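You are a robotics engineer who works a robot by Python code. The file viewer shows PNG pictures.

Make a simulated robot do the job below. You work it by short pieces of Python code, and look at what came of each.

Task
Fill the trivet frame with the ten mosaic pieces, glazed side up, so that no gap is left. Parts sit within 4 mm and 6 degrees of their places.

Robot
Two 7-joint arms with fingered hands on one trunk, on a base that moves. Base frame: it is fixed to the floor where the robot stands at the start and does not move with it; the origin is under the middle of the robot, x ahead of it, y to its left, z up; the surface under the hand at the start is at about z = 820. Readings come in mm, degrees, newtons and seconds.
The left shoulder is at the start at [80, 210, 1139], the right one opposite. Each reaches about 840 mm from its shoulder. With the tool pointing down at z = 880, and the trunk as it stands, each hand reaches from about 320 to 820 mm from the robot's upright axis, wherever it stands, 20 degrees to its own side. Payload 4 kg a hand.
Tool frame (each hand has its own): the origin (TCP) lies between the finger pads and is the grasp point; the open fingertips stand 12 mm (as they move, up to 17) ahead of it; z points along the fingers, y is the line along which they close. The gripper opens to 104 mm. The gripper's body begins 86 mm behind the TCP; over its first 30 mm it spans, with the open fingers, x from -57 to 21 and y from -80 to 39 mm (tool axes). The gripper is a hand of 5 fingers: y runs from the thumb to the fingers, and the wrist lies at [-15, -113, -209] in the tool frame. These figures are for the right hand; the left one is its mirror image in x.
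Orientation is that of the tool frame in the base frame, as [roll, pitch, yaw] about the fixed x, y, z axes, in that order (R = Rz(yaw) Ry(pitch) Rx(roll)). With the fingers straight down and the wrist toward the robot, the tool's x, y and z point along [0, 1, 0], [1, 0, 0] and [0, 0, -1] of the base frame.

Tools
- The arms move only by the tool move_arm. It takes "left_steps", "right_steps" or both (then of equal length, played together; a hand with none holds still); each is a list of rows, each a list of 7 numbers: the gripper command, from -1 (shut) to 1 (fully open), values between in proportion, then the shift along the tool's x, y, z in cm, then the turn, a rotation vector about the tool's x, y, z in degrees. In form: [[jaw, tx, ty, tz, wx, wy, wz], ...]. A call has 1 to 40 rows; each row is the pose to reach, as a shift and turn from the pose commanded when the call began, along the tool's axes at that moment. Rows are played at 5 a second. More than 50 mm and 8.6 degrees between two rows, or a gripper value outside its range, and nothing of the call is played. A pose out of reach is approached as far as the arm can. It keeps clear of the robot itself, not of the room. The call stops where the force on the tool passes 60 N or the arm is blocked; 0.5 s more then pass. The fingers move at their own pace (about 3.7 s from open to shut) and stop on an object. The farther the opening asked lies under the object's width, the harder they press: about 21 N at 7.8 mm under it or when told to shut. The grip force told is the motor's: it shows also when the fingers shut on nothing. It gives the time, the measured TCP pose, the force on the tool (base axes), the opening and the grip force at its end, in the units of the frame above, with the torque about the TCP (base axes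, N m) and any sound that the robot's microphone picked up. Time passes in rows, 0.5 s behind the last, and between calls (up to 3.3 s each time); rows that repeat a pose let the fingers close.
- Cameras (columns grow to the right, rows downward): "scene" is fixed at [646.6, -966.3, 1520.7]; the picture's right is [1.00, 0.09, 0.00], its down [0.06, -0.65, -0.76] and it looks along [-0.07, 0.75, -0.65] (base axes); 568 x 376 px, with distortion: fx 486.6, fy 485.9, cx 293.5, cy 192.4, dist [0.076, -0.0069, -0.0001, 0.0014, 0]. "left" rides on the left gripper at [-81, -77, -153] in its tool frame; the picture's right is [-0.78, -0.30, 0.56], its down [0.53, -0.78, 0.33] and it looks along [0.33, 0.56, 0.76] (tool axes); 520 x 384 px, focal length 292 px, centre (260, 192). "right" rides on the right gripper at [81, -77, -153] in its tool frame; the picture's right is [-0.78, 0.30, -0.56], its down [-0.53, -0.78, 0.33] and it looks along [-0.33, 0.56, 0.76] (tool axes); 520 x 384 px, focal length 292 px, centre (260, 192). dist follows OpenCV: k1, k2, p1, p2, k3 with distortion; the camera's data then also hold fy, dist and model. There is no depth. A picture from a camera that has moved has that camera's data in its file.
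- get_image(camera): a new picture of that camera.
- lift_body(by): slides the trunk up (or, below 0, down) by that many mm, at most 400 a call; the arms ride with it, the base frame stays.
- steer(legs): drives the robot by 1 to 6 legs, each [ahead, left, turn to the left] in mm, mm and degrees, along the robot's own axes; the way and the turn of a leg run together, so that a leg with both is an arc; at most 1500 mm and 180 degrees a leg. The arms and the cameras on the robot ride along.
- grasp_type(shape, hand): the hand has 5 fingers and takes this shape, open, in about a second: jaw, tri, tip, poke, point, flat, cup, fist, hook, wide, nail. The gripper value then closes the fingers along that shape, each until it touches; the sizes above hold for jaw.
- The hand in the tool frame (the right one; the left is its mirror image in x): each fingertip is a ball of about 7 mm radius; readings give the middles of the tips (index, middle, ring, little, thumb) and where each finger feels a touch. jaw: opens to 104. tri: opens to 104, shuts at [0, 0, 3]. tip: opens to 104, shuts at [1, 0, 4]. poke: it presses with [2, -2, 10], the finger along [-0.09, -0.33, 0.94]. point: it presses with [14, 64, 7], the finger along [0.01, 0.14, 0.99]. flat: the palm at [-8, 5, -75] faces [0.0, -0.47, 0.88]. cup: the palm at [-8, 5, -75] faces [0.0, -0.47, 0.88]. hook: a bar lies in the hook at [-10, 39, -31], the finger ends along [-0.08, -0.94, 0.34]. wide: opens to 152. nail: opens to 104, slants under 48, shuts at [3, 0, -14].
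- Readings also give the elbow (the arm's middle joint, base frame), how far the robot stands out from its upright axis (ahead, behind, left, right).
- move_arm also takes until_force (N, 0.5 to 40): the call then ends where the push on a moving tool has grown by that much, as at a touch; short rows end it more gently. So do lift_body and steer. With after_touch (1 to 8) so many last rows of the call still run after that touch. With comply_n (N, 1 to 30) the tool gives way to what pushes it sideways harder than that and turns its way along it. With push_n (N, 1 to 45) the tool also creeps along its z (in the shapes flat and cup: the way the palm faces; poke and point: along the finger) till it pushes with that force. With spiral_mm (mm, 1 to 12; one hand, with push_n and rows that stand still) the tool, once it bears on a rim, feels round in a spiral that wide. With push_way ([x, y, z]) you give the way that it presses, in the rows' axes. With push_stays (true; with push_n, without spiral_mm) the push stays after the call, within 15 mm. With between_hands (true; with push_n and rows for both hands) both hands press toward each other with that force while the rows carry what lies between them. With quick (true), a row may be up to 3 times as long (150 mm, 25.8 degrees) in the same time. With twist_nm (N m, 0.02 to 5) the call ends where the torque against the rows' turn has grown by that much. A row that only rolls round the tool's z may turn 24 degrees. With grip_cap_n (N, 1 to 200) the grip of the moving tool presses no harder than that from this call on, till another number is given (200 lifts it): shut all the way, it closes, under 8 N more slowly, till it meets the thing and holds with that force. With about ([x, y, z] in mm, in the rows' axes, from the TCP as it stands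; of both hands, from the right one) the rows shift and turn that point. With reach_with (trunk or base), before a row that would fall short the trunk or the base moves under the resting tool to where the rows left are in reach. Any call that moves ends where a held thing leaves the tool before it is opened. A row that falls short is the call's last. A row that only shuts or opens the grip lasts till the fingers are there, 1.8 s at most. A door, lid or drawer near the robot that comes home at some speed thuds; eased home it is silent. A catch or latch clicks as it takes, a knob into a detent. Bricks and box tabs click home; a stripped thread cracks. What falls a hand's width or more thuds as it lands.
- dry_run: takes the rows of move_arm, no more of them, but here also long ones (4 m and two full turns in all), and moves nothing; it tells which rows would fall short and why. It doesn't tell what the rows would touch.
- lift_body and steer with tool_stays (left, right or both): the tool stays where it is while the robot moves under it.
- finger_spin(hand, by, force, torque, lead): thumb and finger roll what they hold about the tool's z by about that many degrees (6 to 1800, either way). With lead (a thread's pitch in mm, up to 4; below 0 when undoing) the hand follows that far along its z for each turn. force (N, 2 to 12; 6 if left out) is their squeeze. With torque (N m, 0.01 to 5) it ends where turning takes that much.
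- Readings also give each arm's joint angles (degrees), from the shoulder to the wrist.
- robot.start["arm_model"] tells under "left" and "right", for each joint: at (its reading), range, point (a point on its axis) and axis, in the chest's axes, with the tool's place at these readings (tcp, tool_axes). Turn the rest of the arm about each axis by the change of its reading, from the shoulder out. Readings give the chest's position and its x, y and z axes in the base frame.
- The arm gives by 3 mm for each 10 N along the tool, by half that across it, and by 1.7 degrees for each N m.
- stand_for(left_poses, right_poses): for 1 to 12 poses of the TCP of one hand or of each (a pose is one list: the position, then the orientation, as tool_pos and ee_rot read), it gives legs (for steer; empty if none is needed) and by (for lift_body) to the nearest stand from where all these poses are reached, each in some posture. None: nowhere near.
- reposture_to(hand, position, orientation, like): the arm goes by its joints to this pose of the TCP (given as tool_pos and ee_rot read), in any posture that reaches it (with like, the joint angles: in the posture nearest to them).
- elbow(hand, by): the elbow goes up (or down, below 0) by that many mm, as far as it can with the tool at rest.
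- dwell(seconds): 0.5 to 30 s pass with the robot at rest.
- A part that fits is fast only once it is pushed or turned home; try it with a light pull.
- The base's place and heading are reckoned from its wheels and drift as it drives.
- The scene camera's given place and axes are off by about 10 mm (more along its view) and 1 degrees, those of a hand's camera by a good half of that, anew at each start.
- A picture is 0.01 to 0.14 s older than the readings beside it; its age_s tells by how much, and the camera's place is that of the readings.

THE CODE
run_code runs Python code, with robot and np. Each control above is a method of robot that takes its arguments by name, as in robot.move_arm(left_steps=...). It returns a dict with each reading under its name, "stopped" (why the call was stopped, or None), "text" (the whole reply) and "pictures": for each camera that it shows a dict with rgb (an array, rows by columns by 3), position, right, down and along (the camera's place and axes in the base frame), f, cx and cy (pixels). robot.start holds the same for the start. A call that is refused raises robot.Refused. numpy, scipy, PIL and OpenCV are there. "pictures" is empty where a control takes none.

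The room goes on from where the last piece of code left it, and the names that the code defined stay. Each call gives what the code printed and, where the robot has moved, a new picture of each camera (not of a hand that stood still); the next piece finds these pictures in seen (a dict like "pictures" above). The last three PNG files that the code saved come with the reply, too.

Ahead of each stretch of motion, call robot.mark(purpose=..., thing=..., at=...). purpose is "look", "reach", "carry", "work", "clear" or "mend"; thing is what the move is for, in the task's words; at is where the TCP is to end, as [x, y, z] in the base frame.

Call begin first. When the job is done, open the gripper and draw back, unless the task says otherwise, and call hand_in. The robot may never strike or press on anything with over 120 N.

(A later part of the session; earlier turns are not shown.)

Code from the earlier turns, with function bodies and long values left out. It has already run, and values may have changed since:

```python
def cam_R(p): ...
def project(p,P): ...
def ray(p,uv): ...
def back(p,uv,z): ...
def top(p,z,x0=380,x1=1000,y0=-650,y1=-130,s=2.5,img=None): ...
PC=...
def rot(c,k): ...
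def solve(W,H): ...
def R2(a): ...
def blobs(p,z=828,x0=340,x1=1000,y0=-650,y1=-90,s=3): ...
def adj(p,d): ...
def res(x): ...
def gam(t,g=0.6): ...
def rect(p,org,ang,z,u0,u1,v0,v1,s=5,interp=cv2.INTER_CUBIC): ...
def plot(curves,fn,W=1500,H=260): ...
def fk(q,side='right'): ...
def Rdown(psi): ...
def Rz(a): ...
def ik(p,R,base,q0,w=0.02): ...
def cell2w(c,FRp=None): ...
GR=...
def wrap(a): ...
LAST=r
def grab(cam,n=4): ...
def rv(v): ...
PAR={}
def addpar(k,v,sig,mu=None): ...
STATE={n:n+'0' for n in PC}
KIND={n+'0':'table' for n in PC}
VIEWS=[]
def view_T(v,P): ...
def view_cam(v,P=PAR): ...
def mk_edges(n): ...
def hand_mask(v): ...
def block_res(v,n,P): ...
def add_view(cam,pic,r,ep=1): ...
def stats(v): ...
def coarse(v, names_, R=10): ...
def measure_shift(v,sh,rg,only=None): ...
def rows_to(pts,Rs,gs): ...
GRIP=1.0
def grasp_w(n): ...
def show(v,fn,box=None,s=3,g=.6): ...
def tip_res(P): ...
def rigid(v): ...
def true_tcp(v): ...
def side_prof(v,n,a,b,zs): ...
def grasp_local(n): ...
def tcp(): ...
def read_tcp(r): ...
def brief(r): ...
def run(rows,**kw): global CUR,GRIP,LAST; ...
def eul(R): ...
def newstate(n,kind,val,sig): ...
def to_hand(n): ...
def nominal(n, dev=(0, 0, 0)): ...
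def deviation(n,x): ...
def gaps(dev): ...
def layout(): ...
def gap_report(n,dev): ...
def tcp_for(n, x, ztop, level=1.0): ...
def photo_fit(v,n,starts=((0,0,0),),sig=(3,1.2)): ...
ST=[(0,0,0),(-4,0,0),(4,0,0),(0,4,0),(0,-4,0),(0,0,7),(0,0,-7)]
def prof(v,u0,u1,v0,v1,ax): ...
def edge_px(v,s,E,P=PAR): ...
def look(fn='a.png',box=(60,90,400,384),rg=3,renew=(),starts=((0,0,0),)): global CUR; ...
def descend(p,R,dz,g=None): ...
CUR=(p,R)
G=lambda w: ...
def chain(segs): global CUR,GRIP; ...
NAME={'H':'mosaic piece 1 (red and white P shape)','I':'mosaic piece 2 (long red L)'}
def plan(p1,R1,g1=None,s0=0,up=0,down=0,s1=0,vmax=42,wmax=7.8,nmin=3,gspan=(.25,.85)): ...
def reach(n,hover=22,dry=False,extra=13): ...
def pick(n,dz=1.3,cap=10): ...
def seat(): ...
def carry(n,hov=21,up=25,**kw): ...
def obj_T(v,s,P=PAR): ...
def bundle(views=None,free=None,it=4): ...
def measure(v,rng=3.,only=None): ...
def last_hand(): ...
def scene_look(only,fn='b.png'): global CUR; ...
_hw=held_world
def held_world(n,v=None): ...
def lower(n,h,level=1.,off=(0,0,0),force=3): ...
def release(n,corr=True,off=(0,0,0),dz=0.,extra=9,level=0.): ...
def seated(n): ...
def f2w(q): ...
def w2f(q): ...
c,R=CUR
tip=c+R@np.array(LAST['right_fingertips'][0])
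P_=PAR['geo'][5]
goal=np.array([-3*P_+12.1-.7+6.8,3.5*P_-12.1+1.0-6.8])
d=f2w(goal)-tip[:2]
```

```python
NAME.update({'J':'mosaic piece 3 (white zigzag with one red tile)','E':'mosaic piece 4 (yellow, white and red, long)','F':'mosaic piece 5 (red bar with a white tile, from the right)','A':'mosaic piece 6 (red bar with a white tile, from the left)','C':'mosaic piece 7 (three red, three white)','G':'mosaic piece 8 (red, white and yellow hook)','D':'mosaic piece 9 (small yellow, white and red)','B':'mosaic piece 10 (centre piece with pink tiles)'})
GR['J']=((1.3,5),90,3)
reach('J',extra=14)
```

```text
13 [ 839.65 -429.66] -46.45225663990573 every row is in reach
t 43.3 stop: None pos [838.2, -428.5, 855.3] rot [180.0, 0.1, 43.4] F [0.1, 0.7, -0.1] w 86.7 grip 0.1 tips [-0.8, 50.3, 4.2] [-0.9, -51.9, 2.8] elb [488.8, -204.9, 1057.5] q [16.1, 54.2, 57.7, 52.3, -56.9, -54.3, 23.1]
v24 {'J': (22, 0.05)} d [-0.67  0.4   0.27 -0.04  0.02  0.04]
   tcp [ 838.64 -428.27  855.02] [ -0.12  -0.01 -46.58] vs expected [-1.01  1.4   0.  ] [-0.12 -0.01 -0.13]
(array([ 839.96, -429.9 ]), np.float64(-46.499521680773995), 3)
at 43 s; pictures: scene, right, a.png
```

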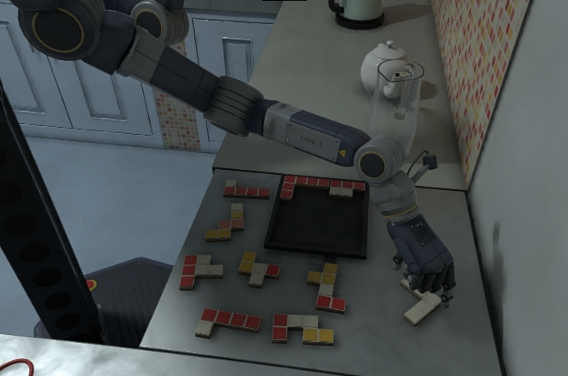

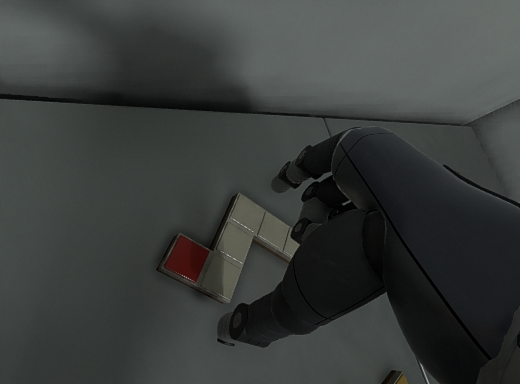

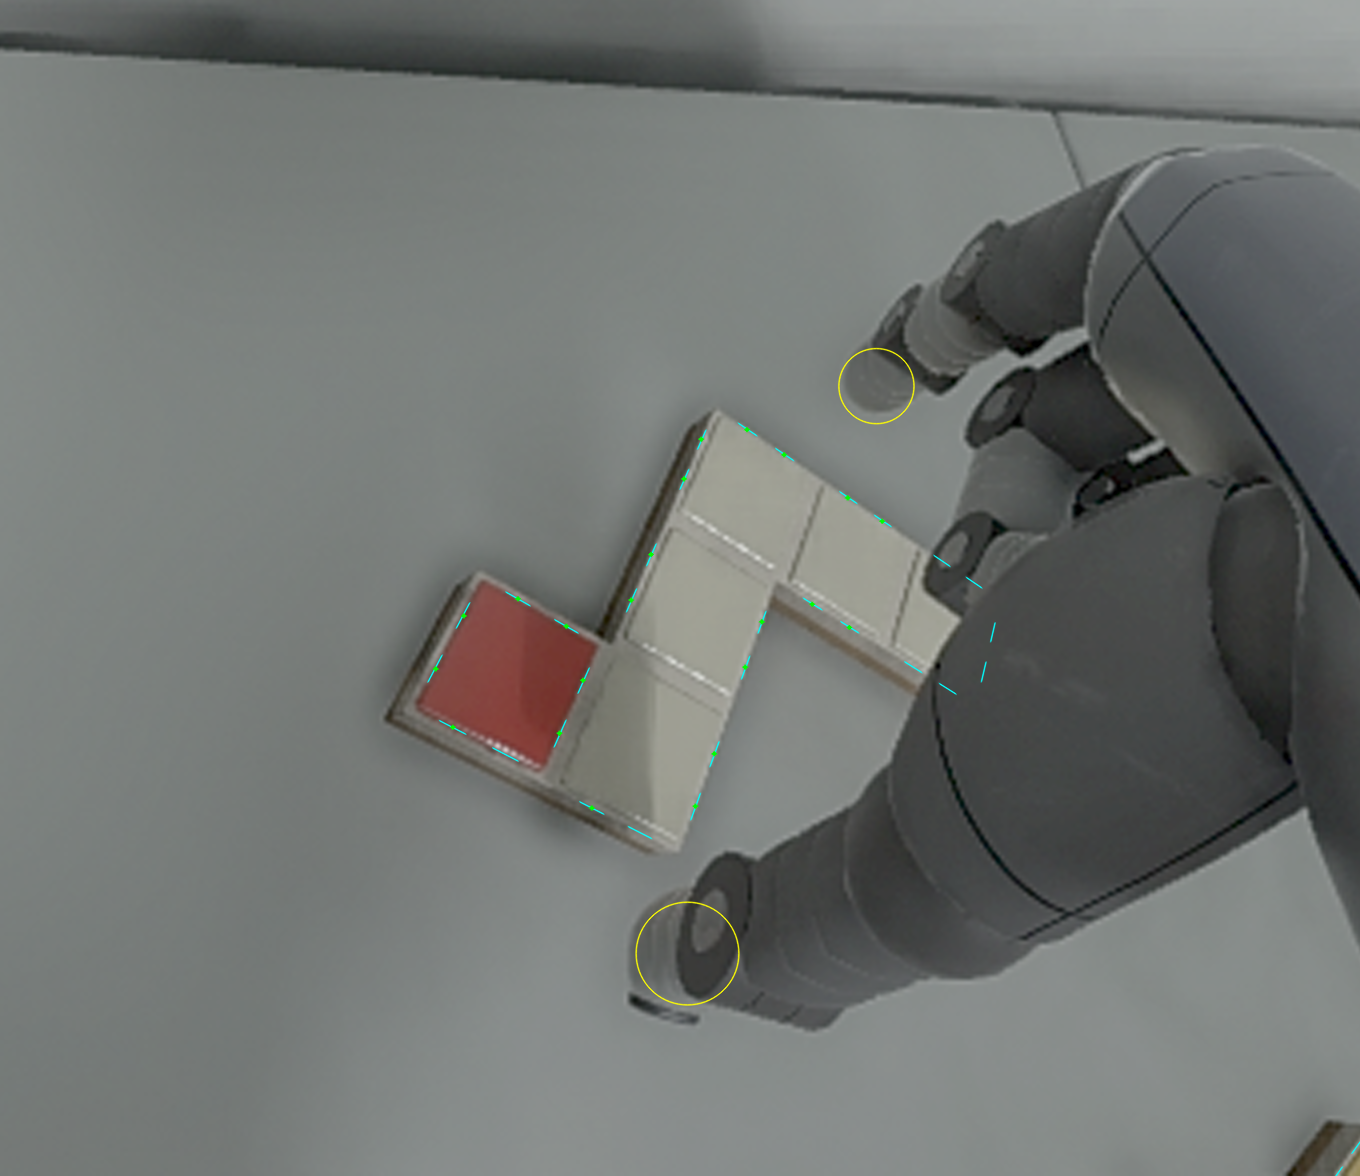

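```python
pick('J')
L=layout(); p,R=tcp_for('J',nominal('J',L['J']),seat()+21,0); rows=plan(p,R,s0=22,up=25,down=20); print(len(rows),robot.dry_run(right_steps=rows)['text'])
```

```text
t 45.8 stop: None pos [841.2, -432.9, 832.0] rot [180.0, 0.1, 43.4] F [-0.6, -0.2, -1.0] w 69.3 grip 10.2 tips [-0.3, 40.6, 3.6] [-0.3, -44.9, 3.3] elb [488.1, -212.1, 1050.7] q [18.0, 53.1, 57.2, 48.4, -57.5, -51.3, 25.6]
    right_touch [[-0.2, 34.8, 4.7], None, None, None, [-0.4, -38.6, 3.2]]
   expected [-26.01 -42.86   0.    -1.3    0.     0.  ]
v25 {'J': (13, 0.03)} d [0. 0. 0. 0. 0. 0.]
   tcp [ 841.51 -432.76  831.95] [ -0.07   0.   -46.64] vs expected [ 1.   -2.28 -0.93] [-0.07  0.   -0.14]
   J1 hand [-26.17 -42.56   0.7   -1.46   0.53  -0.98] sd [0.84 0.46 0.46 1.1  0.96 1.2 ]
21 every row is in reach
right fingertips at the last pose, as now bent (base frame): [[624.0, -155.0, 860.0], [629.0, -199.0, 918.0], [645.0, -204.0, 925.0], [656.0, -205.0, 931.0], [618.0, -240.0, 861.0]]
at 46 s; pictures: scene, right, a.png
```

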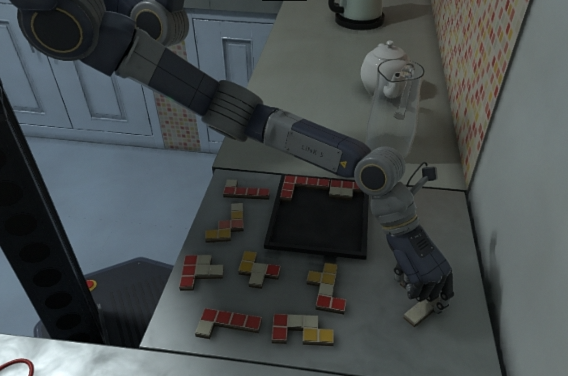

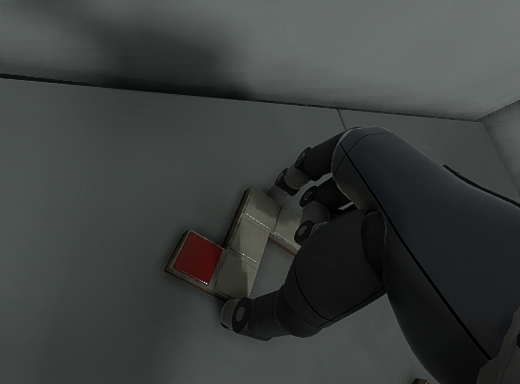

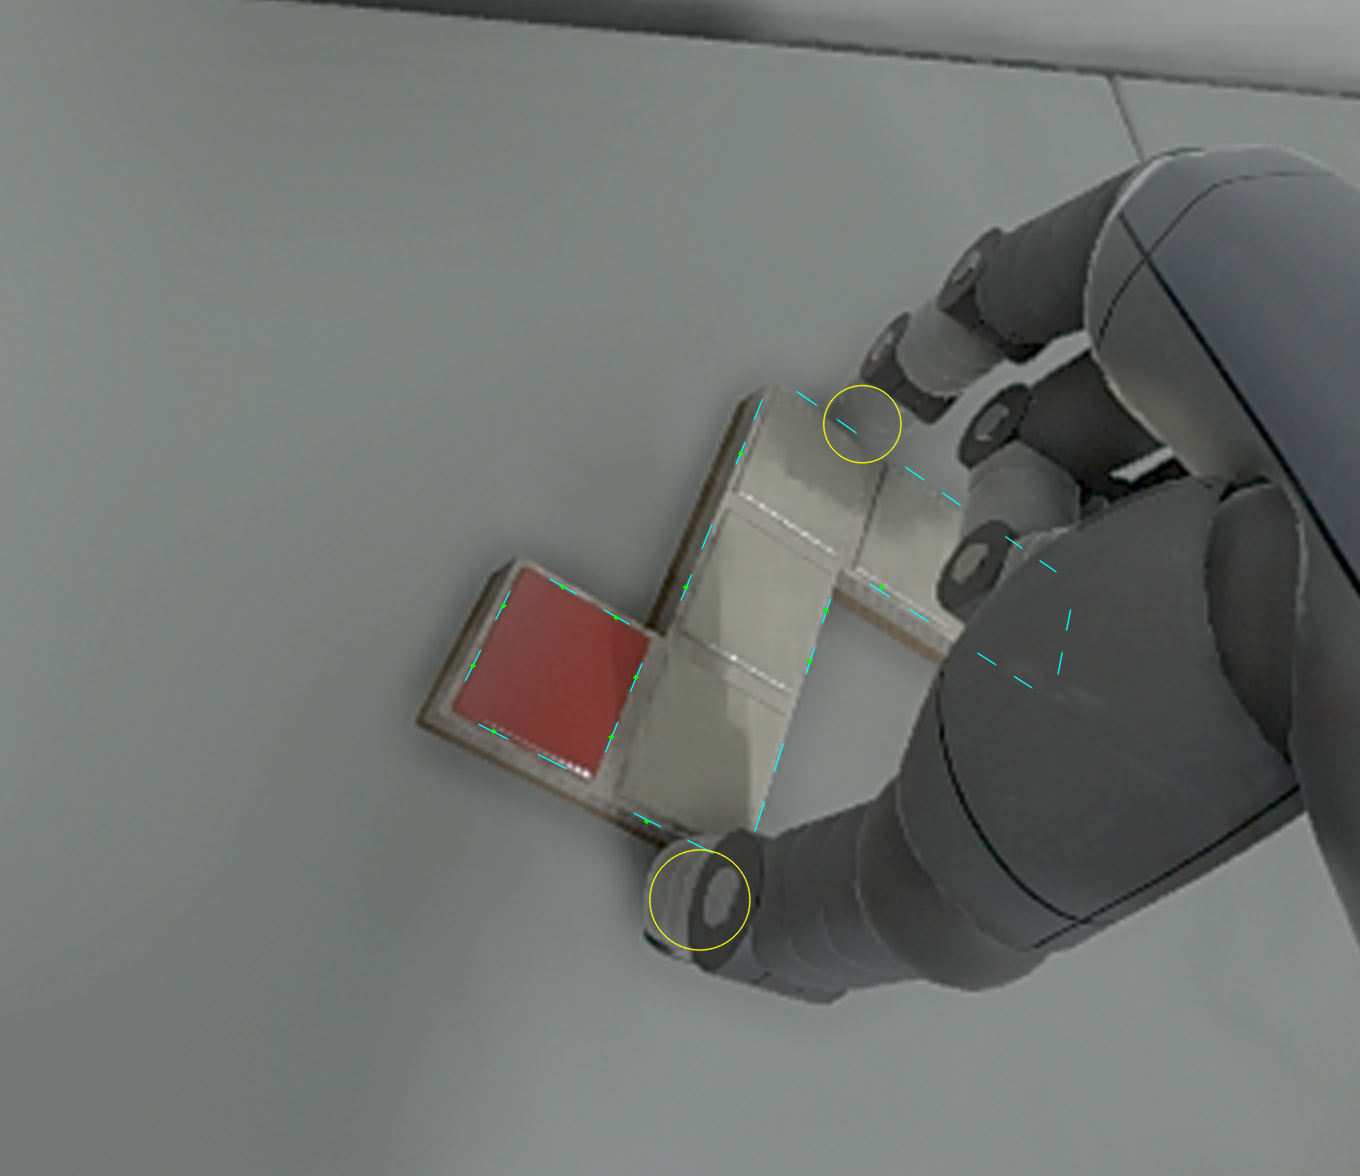

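```python
x=carry('J'); scene_look(['J']); x=held_world('J')
```

```text
21 [ 622.89 -195.14  861.97] [ 0.    0.   85.32] every row is in reach
t 50.4 stop: None pos [621.5, -196.1, 863.9] rot [180.0, 0.0, 175.4] F [0.3, -0.3, -1.8] w 69.2 grip 10.2 tips [-0.3, 40.6, 3.6] [-0.3, -44.9, 3.3] elb [364.4, -201.1, 968.3] q [-0.1, 27.9, 48.8, 89.3, 17.5, -113.8, -93.0]
    right_touch [[-0.3, 35.3, 3.8], None, None, None, [0.0, -38.8, 3.5]]
v26 {'A': (32, 0.07), 'I': (23, 0.08), 'FR': (29, 0.05), 'J': (12, 0.02)} d [ 0.35 -0.65  0.1   0.08  0.03  0.02]
   tcp [ 622.19 -195.98  863.81] [ 0.01 -0.06 85.44] vs expected [-0.7  -0.84  1.84] [ 0.01 -0.06  0.12]
   J2 hand [-27.2  -42.09  -0.01  -0.15  -0.27   0.5 ] sd [0.67 0.39 0.38 1.12 0.83 1.06]
   J dev [-1.01 -1.23 -0.43] aim [-0.36  0.42  0.11] height over seat 22.56 tilt [-0.44 -0.26] gaps {'A-y': -0.17, 'B+x': 2.18, 'B-y': -0.39, '#-x': 0.46, 'E-y': -0.93, 'I+y': 2.66, 'I-x': 0.88, 'H+x': 2.54}
v27 scene {'J': (13, 0.07)}
   J2 [-27.29 -42.01  -0.02   0.05  -0.25   0.66] sd [0.46 0.29 0.29 0.98 0.66 0.73]
   J dev [-1.1  -1.31 -0.44] aim [-0.36  0.44  0.11] height over seat 22.69 tilt [-0.55 -0.24] gaps {'A-y': -0.25, 'B+x': 2.28, 'B-y': -0.48, '#-x': 0.39, 'E-y': -1.02, 'I+y': 2.8, 'I-x': 0.82, 'H+x': 2.64}
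at 50 s; pictures: scene, right, a.png, b.png
```

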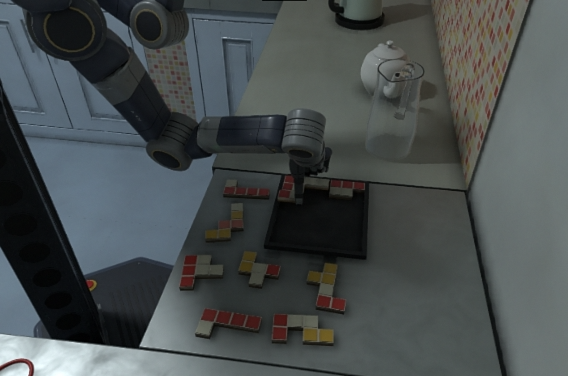

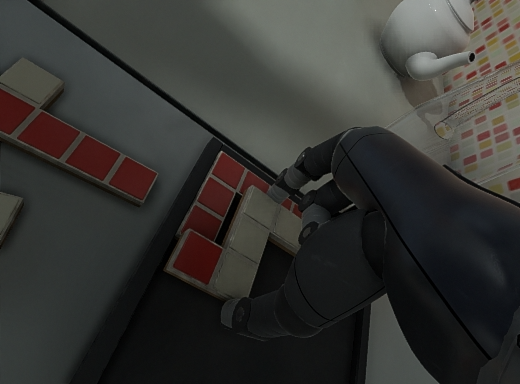

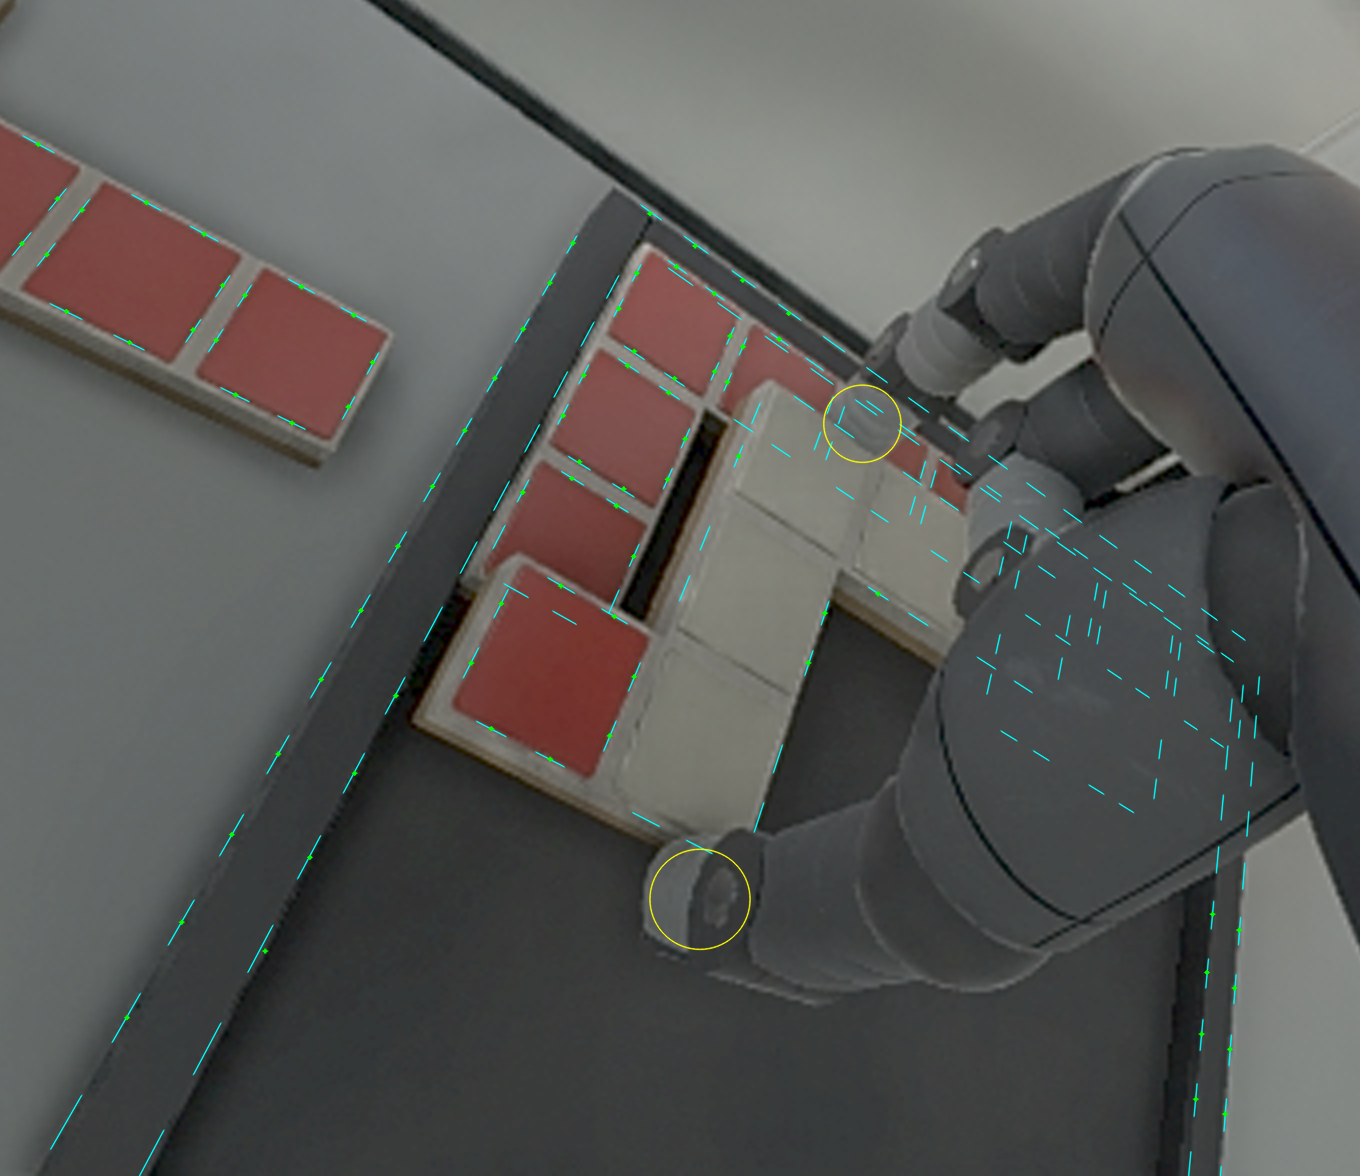

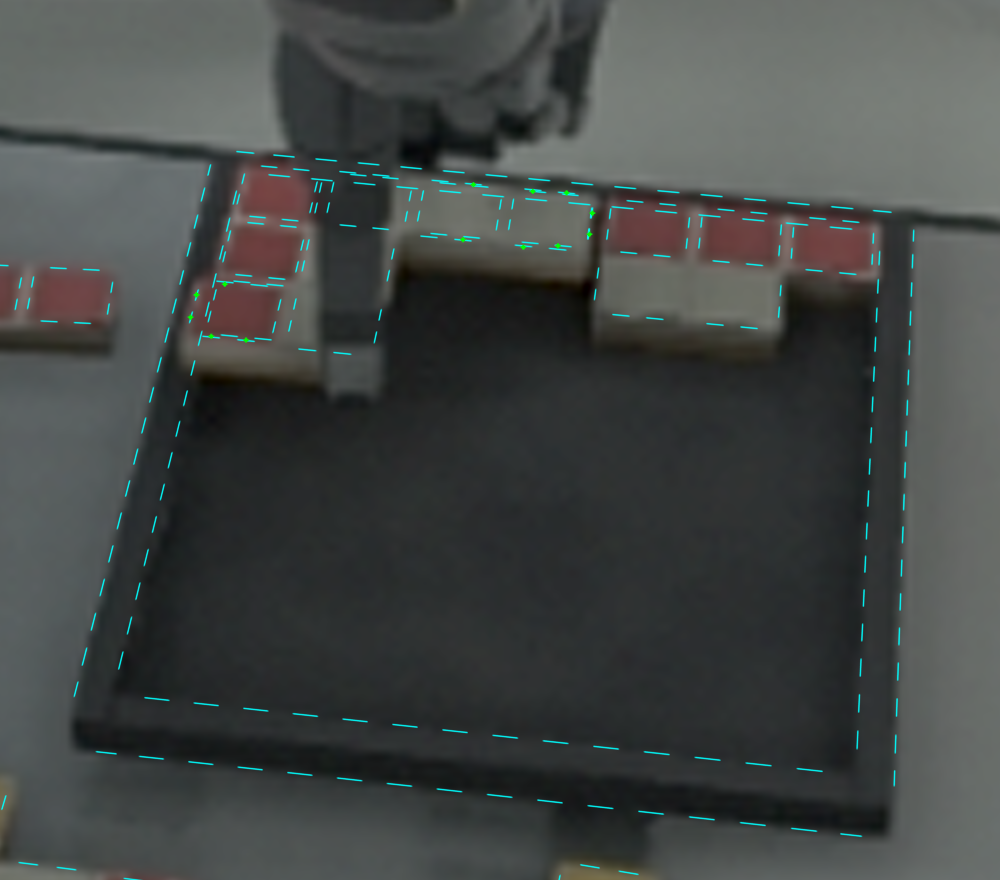

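```python
x=lower('J',12.8,level=0.)
```

```text
[ 623.07 -194.3   853.93] [ 0.    0.   85.99] 9.890595939037667
t 51.7 stop: None pos [622.1, -193.0, 854.6] rot [179.9, 0.0, 175.9] F [0.0, -0.4, 0.0] w 69.2 grip 10.2 tips [-0.3, 40.6, 3.6] [-0.3, -44.9, 3.3] elb [362.8, -204.0, 966.1] q [-0.4, 27.1, 48.7, 87.8, 17.9, -112.1, -93.7]
    right_touch [[0.3, 34.0, 4.4], None, None, None, [0.3, -39.4, 2.7]]
v28 {'A': (31, 0.07), 'I': (21, 0.07), 'FR': (20, 0.04), 'J': (15, 0.03)} d [ 0.98 -0.31 -0.41  0.06  0.04  0.04]
   tcp [ 622.32 -192.95  853.16] [ 0.09 -0.21 85.88] vs expected [-0.75  1.34 -0.78] [ 0.09 -0.21 -0.11]
   J3 hand [-27.25 -42.22  -0.05  -0.14  -0.41   0.57] sd [0.63 0.38 0.36 1.11 0.79 1.06]
v29 scene {'J': (11, 0.05)}
   J3 [-27.08 -42.2    0.09  -0.07  -0.43   0.25] sd [0.44 0.28 0.29 0.98 0.7  0.74]
   J dev [-0.94  1.89  0.11] aim [-0.36  0.47  0.1 ] height over seat 11.98 tilt [-0.03 -0.35] gaps {'A-y': 2.9, 'B+x': 1.98, 'B-y': 2.88, '#-x': 0.91, 'E-y': 2.58, 'I+y': -0.14, 'I-x': 1.04, 'H+x': 2.74}
at 52 s; pictures: scene, right, a.png, b.png
```

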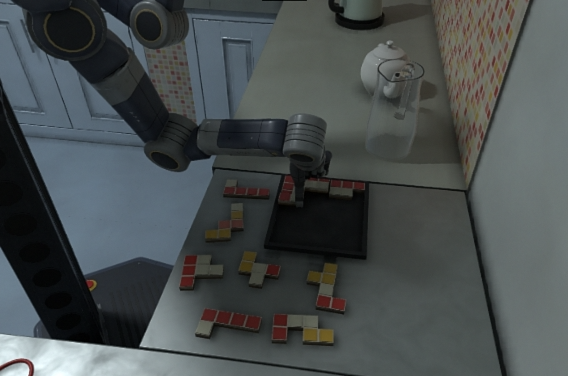

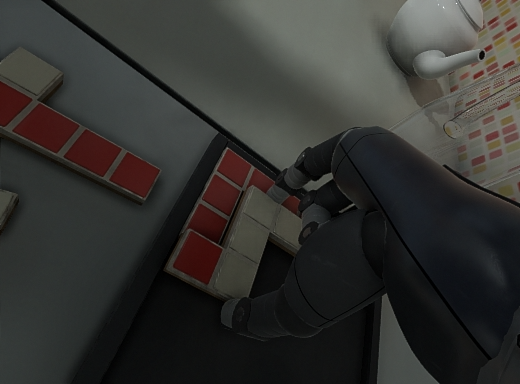

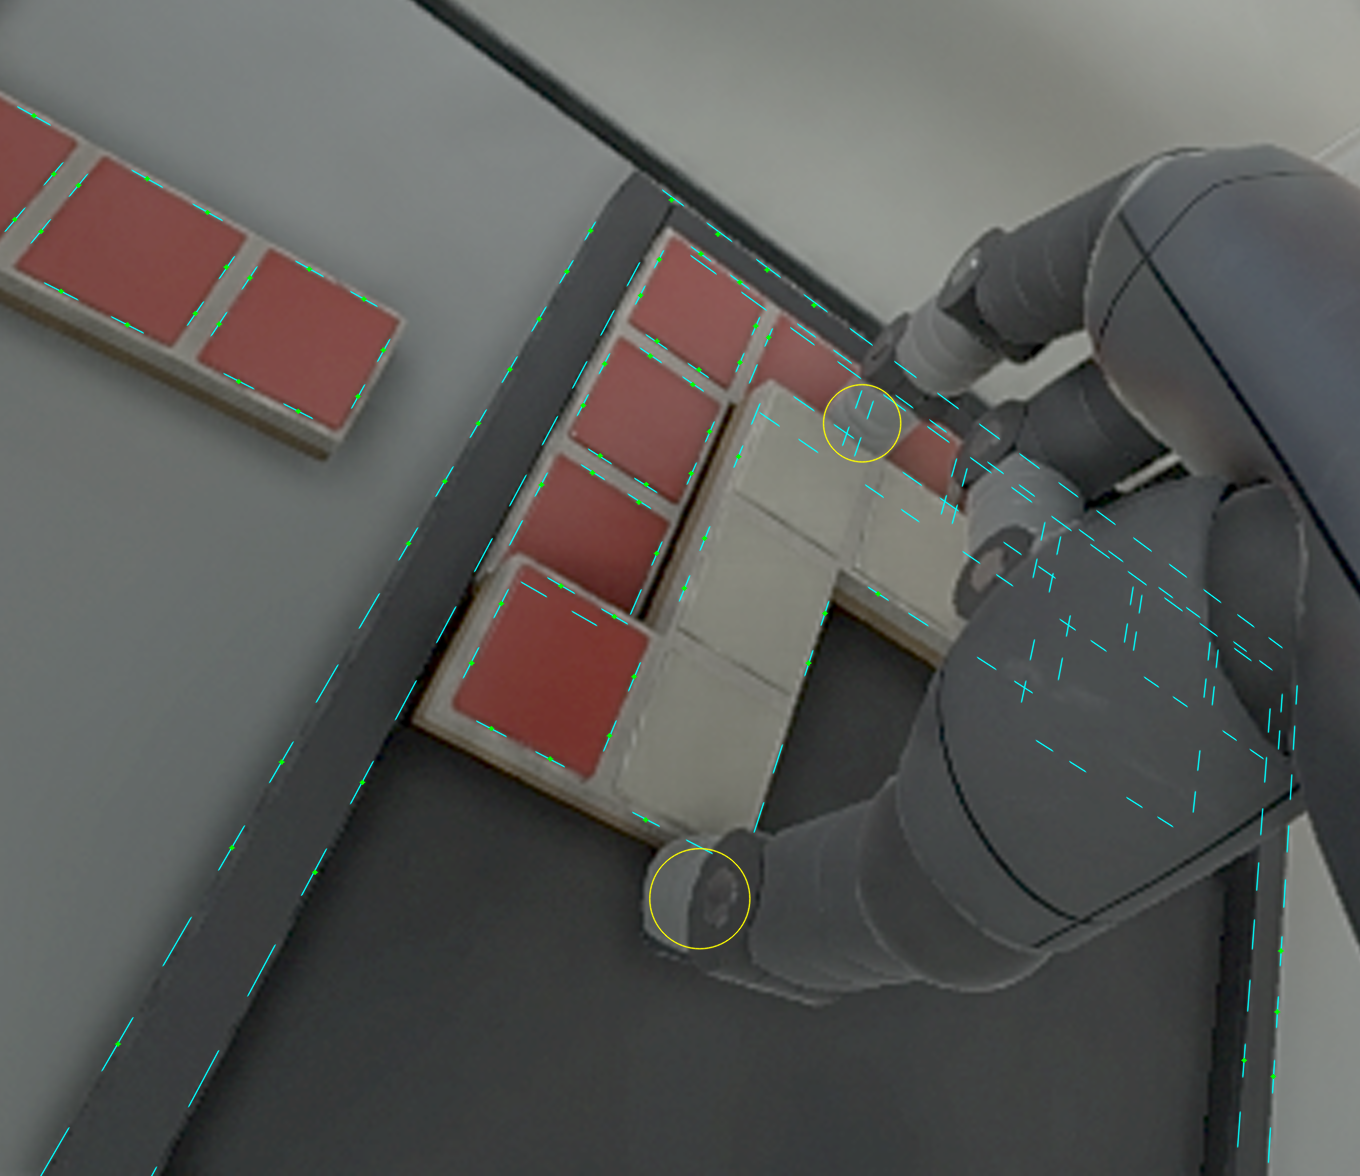

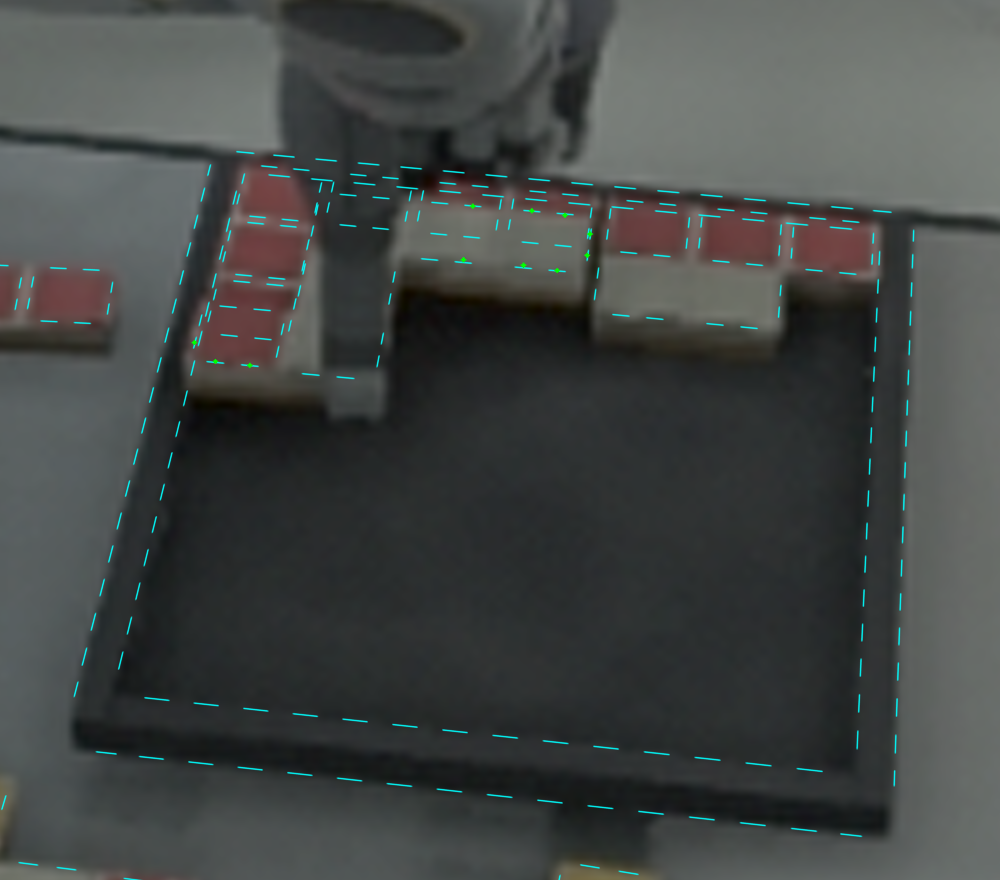

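```python
def nudge(n,off=(0,0,0),dz=0.,gain=1.):
    L=layout(); hv=last_hand(); R_,t_=obj_T(hv,hv['st'][n]); cl=np.r_[np.mean(list(PC[n]),0)*PAR['geo'][5],0]; x=nominal(n,L[n]+np.array(off))
    a=np.degrees(np.arctan2(R_[1,0]-R_[0,1],R_[0,0]+R_[1,1])); cw=R_@cl+t_; ct=np.r_[x[:2]+R2(x[2])@cl[:2],cw[2]+dz]; Q=rv([0,0,wrap(x[2]-a)*gain]); print('   shift',ct-cw,wrap(x[2]-a))
    run(rows_to([cw+(ct-cw)*gain+Q@(CUR[0]-cw)],[Q@CUR[1]],[GRIP])); look(); scene_look([n]); return held_world(n)
x=nudge('J')
```

```text
shift [ 0.48 -1.46  0.  ] -0.01896907150859306
t 52.3 stop: None pos [621.8, -194.4, 854.4] rot [179.9, 0.0, 175.9] F [-0.6, 0.1, -0.4] w 69.2 grip 10.5 tips [-0.3, 40.6, 3.6] [-0.3, -44.9, 3.3] elb [362.0, -198.5, 968.5] q [0.0, 27.3, 48.6, 87.8, 17.8, -112.3, -93.8]
    right_touch [[-0.8, 34.8, 4.0], None, None, None, [-0.2, -38.3, 2.8]]
v30 {'A': (31, 0.05), 'I': (21, 0.04), 'FR': (22, 0.04), 'J': (14, 0.02)} d [ 0.56 -0.61 -0.45  0.08  0.04 -0.01]
   tcp [ 622.7  -194.59  854.03] [ 0.08 -0.16 85.84] vs expected [-0.09 -0.18  0.87] [-0.01  0.06 -0.03]
   J4 hand [-27.32 -42.25   0.03   0.01  -0.38   0.69] sd [0.64 0.37 0.37 1.1  0.82 1.04]
v31 scene {'J': (12, 0.05)}
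   J4 [-27.19 -42.25   0.12   0.08  -0.44   0.5 ] sd [0.43 0.26 0.29 0.97 0.68 0.74]
   J dev [-0.33  0.1   0.11] aim [-0.36  0.49  0.1 ] height over seat 12.8 tilt [-0.34 -0.37] gaps {'A-y': 1.12, 'B+x': 1.37, 'B-y': 1.09, '#-x': 1.54, 'E-y': 0.78, 'I+y': 1.68, 'I-x': 1.67, 'H+x': 2.14}
at 52 s; pictures: scene, a.png, b.png
```

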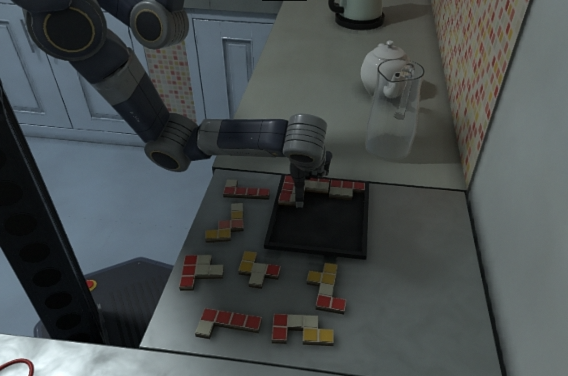

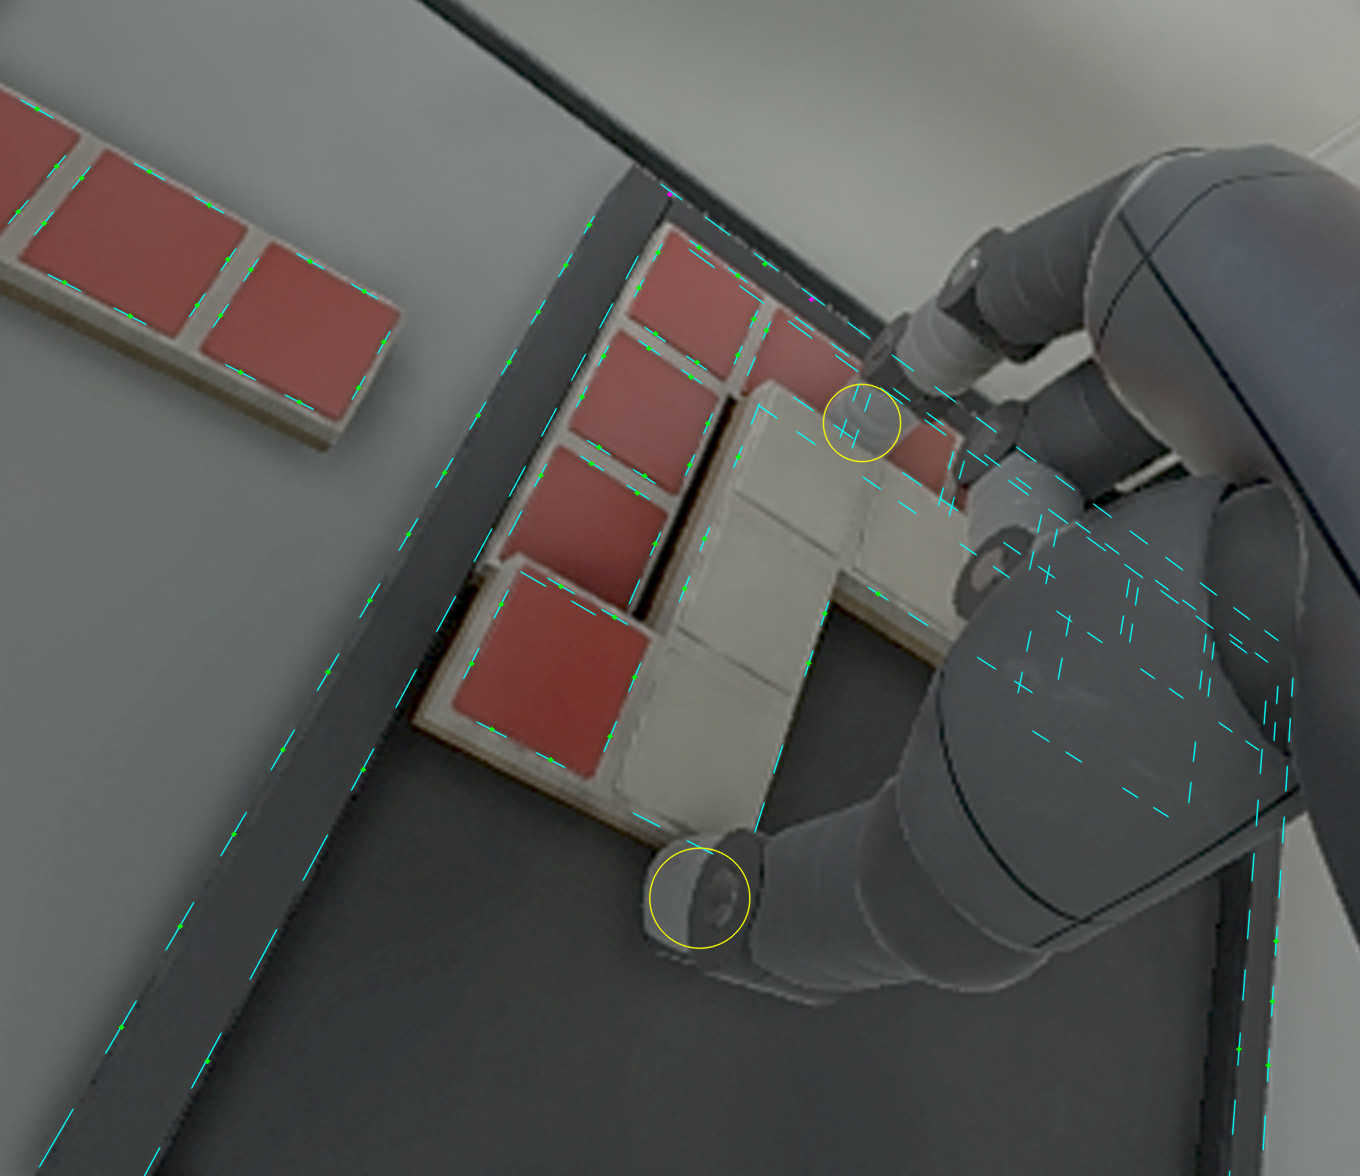

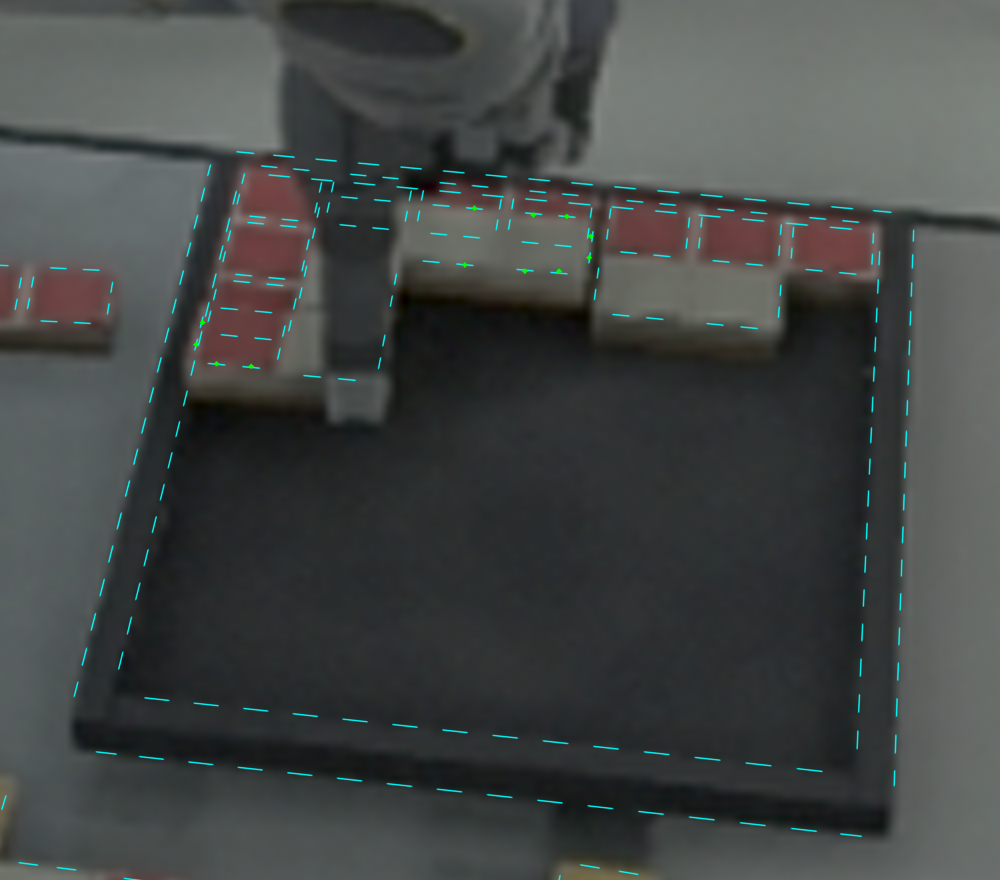

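```python
x=release('J',corr=False)
```

```text
J dev [-0.33  0.1   0.11] aim [-0.36  0.49  0.1 ] height over seat 12.8 tilt [-0.34 -0.37] gaps {'A-y': 1.12, 'B+x': 1.37, 'B-y': 1.09, '#-x': 1.54, 'E-y': 0.78, 'I+y': 1.68, 'I-x': 1.67, 'H+x': 2.14}
t 53.6 stop: None pos [621.7, -194.1, 854.7] rot [179.9, 0.0, 175.9] F [0.4, 0.1, 0.0] w 82.4 grip 0.1 tips [0.6, 50.0, 4.0] [0.2, -49.8, 2.9] elb [362.0, -198.5, 968.5] q [0.0, 27.3, 48.6, 87.8, 17.8, -112.3, -93.8]
    right_mean force [-0.06, 0.03, -0.34]
v32 {'A': (31, 0.05), 'I': (29, 0.09), 'FR': (22, 0.03), 'J': (21, 0.04)} d [ 0.52 -0.58 -0.42  0.1   0.05 -0.  ]
   tcp [ 622.61 -194.25  854.36] [ 0.09 -0.17 85.85] vs expected [-0.09  0.33  0.32] [ 0.02 -0.01  0.01]
   J5 free [ 664.22 -224.49   86.23  840.27    0.2     0.14] sd [0.4  0.54 0.35 1.16 0.68 0.91]
v33 scene {'J': (3, 0.13)}
   J5 [ 664.19 -224.48   86.25  840.41    0.1     0.09] sd [0.29 0.51 0.34 1.09 0.58 0.78]
   J dev [0.89 0.25 0.41] aim [0.89 0.25 0.41] height over seat -0.28 tilt [0.09 0.1 ] gaps {'A-y': 1.24, 'B+x': 0.66, 'B-y': 1.32, '#-x': 2.85, 'E-y': 1.24, 'I+y': 1.31, 'I-x': 2.72, 'H+x': 0.97}
at 54 s; pictures: scene, right, a.png, b.png
```

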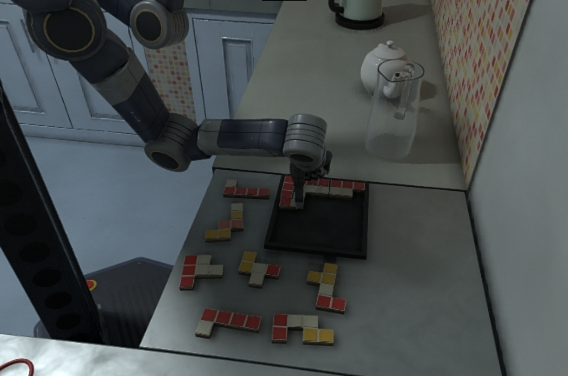

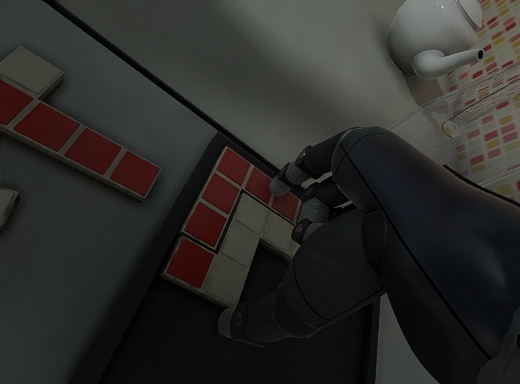

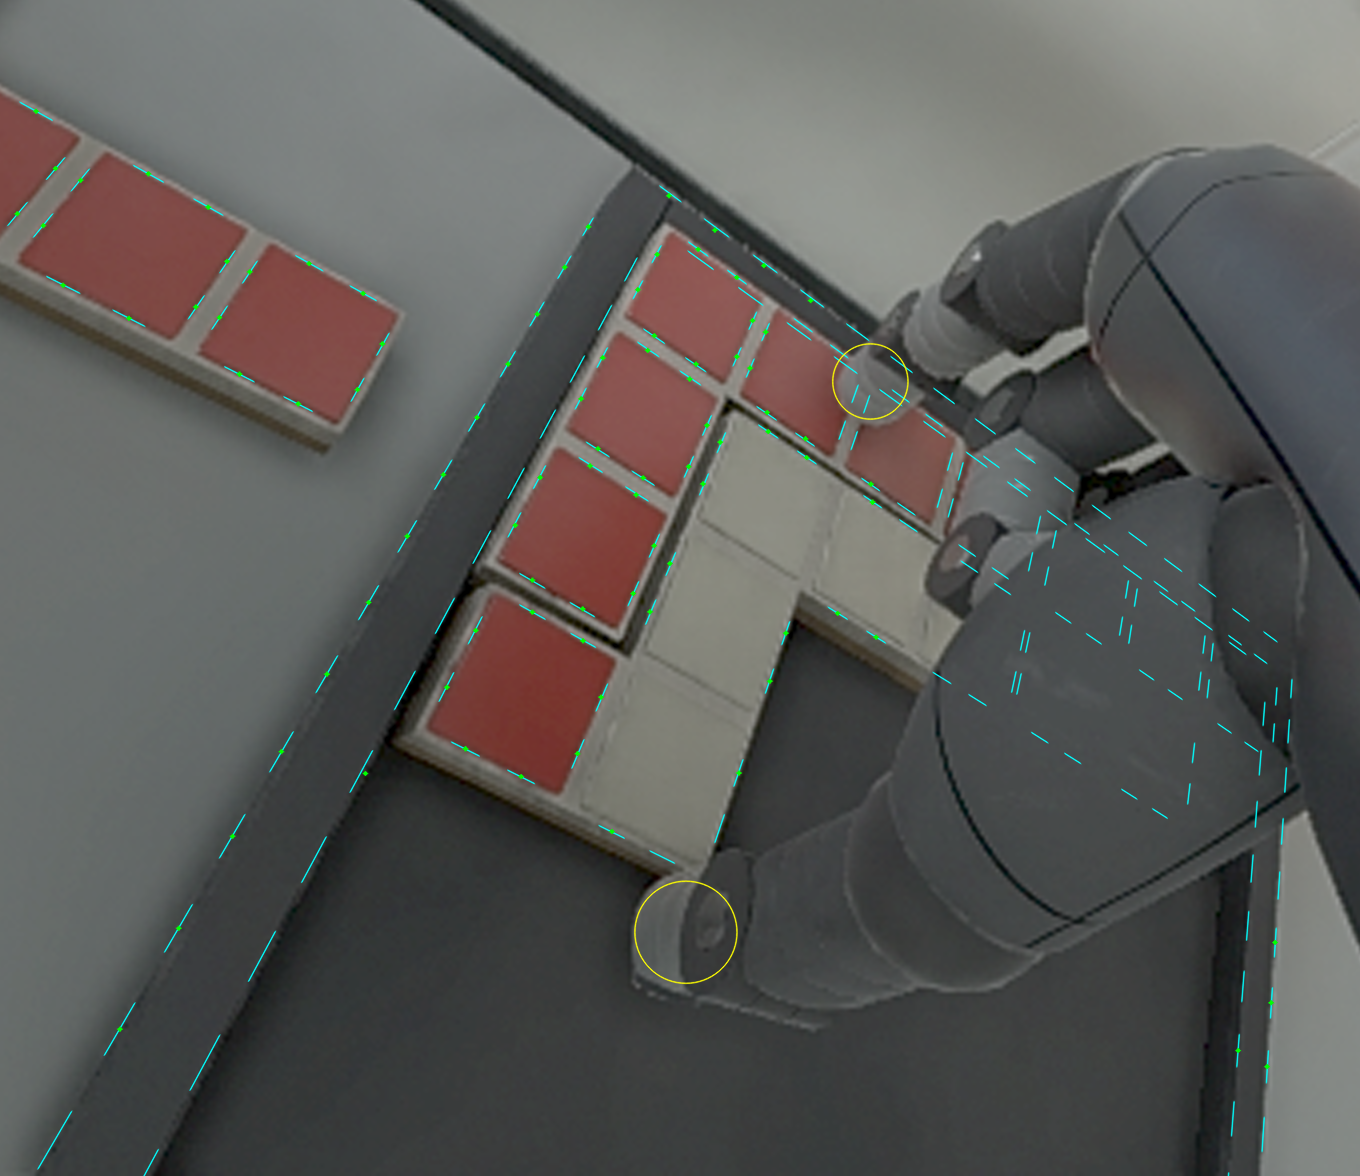

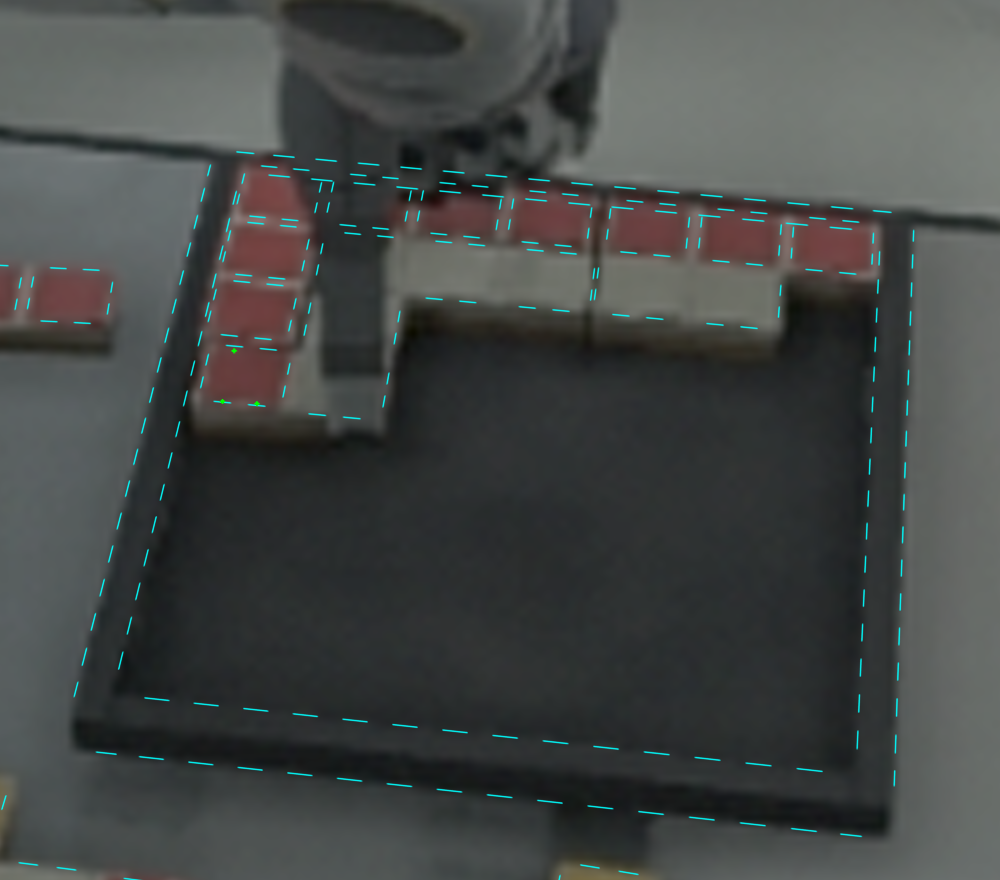

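```python
seated('J')
zs=np.arange(-20,5,.1)
plot([('F v16',zs,side_prof(VIEWS[16],'F',(10,37.3),(70,37.3),zs)),('D v16',zs,side_prof(VIEWS[16],'D',(12.1,42),(12.1,58),zs)),('A v30',zs,side_prof(VIEWS[30],'A',(30,-12.1),(80,-12.1),zs)),('J v24',zs,side_prof(VIEWS[24],'J',(38.3,10),(38.3,34),zs)),('J held v26',zs,side_prof(VIEWS[26],'J',(-12.1,60),(-12.1,84),zs))],'c.png')
GR['B']=((3.167,3.5),-90,2)
reach('B',dry=True)
```

```text
J dev [0.89 0.25 0.41] aim [0.89 0.25 0.41] height over seat -0.28 tilt [0.09 0.1 ] gaps {'A-y': 1.24, 'B+x': 0.66, 'B-y': 1.32, '#-x': 2.85, 'E-y': 1.24, 'I+y': 1.31, 'I-x': 2.72, 'H+x': 0.97}
{'H': [0.81, 0.61, -0.05], 'I': [-1.05, 0.94, -0.01], 'J': [0.82, 0.15, 0.39], 'A': [-0.48, -0.35, 0.05], 'B': [0.8, -0.17, -0.12], 'C': [0.44, -0.59, 0.11], 'D': [0.14, -0.49, 0.08], 'E': [0.83, 0.21, 0.03], 'F': [0.75, -0.1, -0.15], 'G': [-0.13, -0.54, -0.01]} {'A-y': 1.21, 'B+x': 0.7, 'B-y': 1.27, '#-x': 2.78, 'E-y': 1.18, 'I+y': 1.42, 'I-x': 2.66, 'H+x': 1.04} [831.74   9.06  10.9   12.09  -0.61  25.19  -0.51]
14 [ 481.78 -280.68] 9.327195272592633 every row is in reach
every row is in reach
right fingertips at the last pose, as now bent (base frame): [[530.0, -274.0, 851.0], [479.0, -291.0, 902.0], [479.0, -308.0, 913.0], [480.0, -320.0, 918.0], [433.0, -290.0, 851.0]]
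at 54 s; pictures: scene, c.png
```

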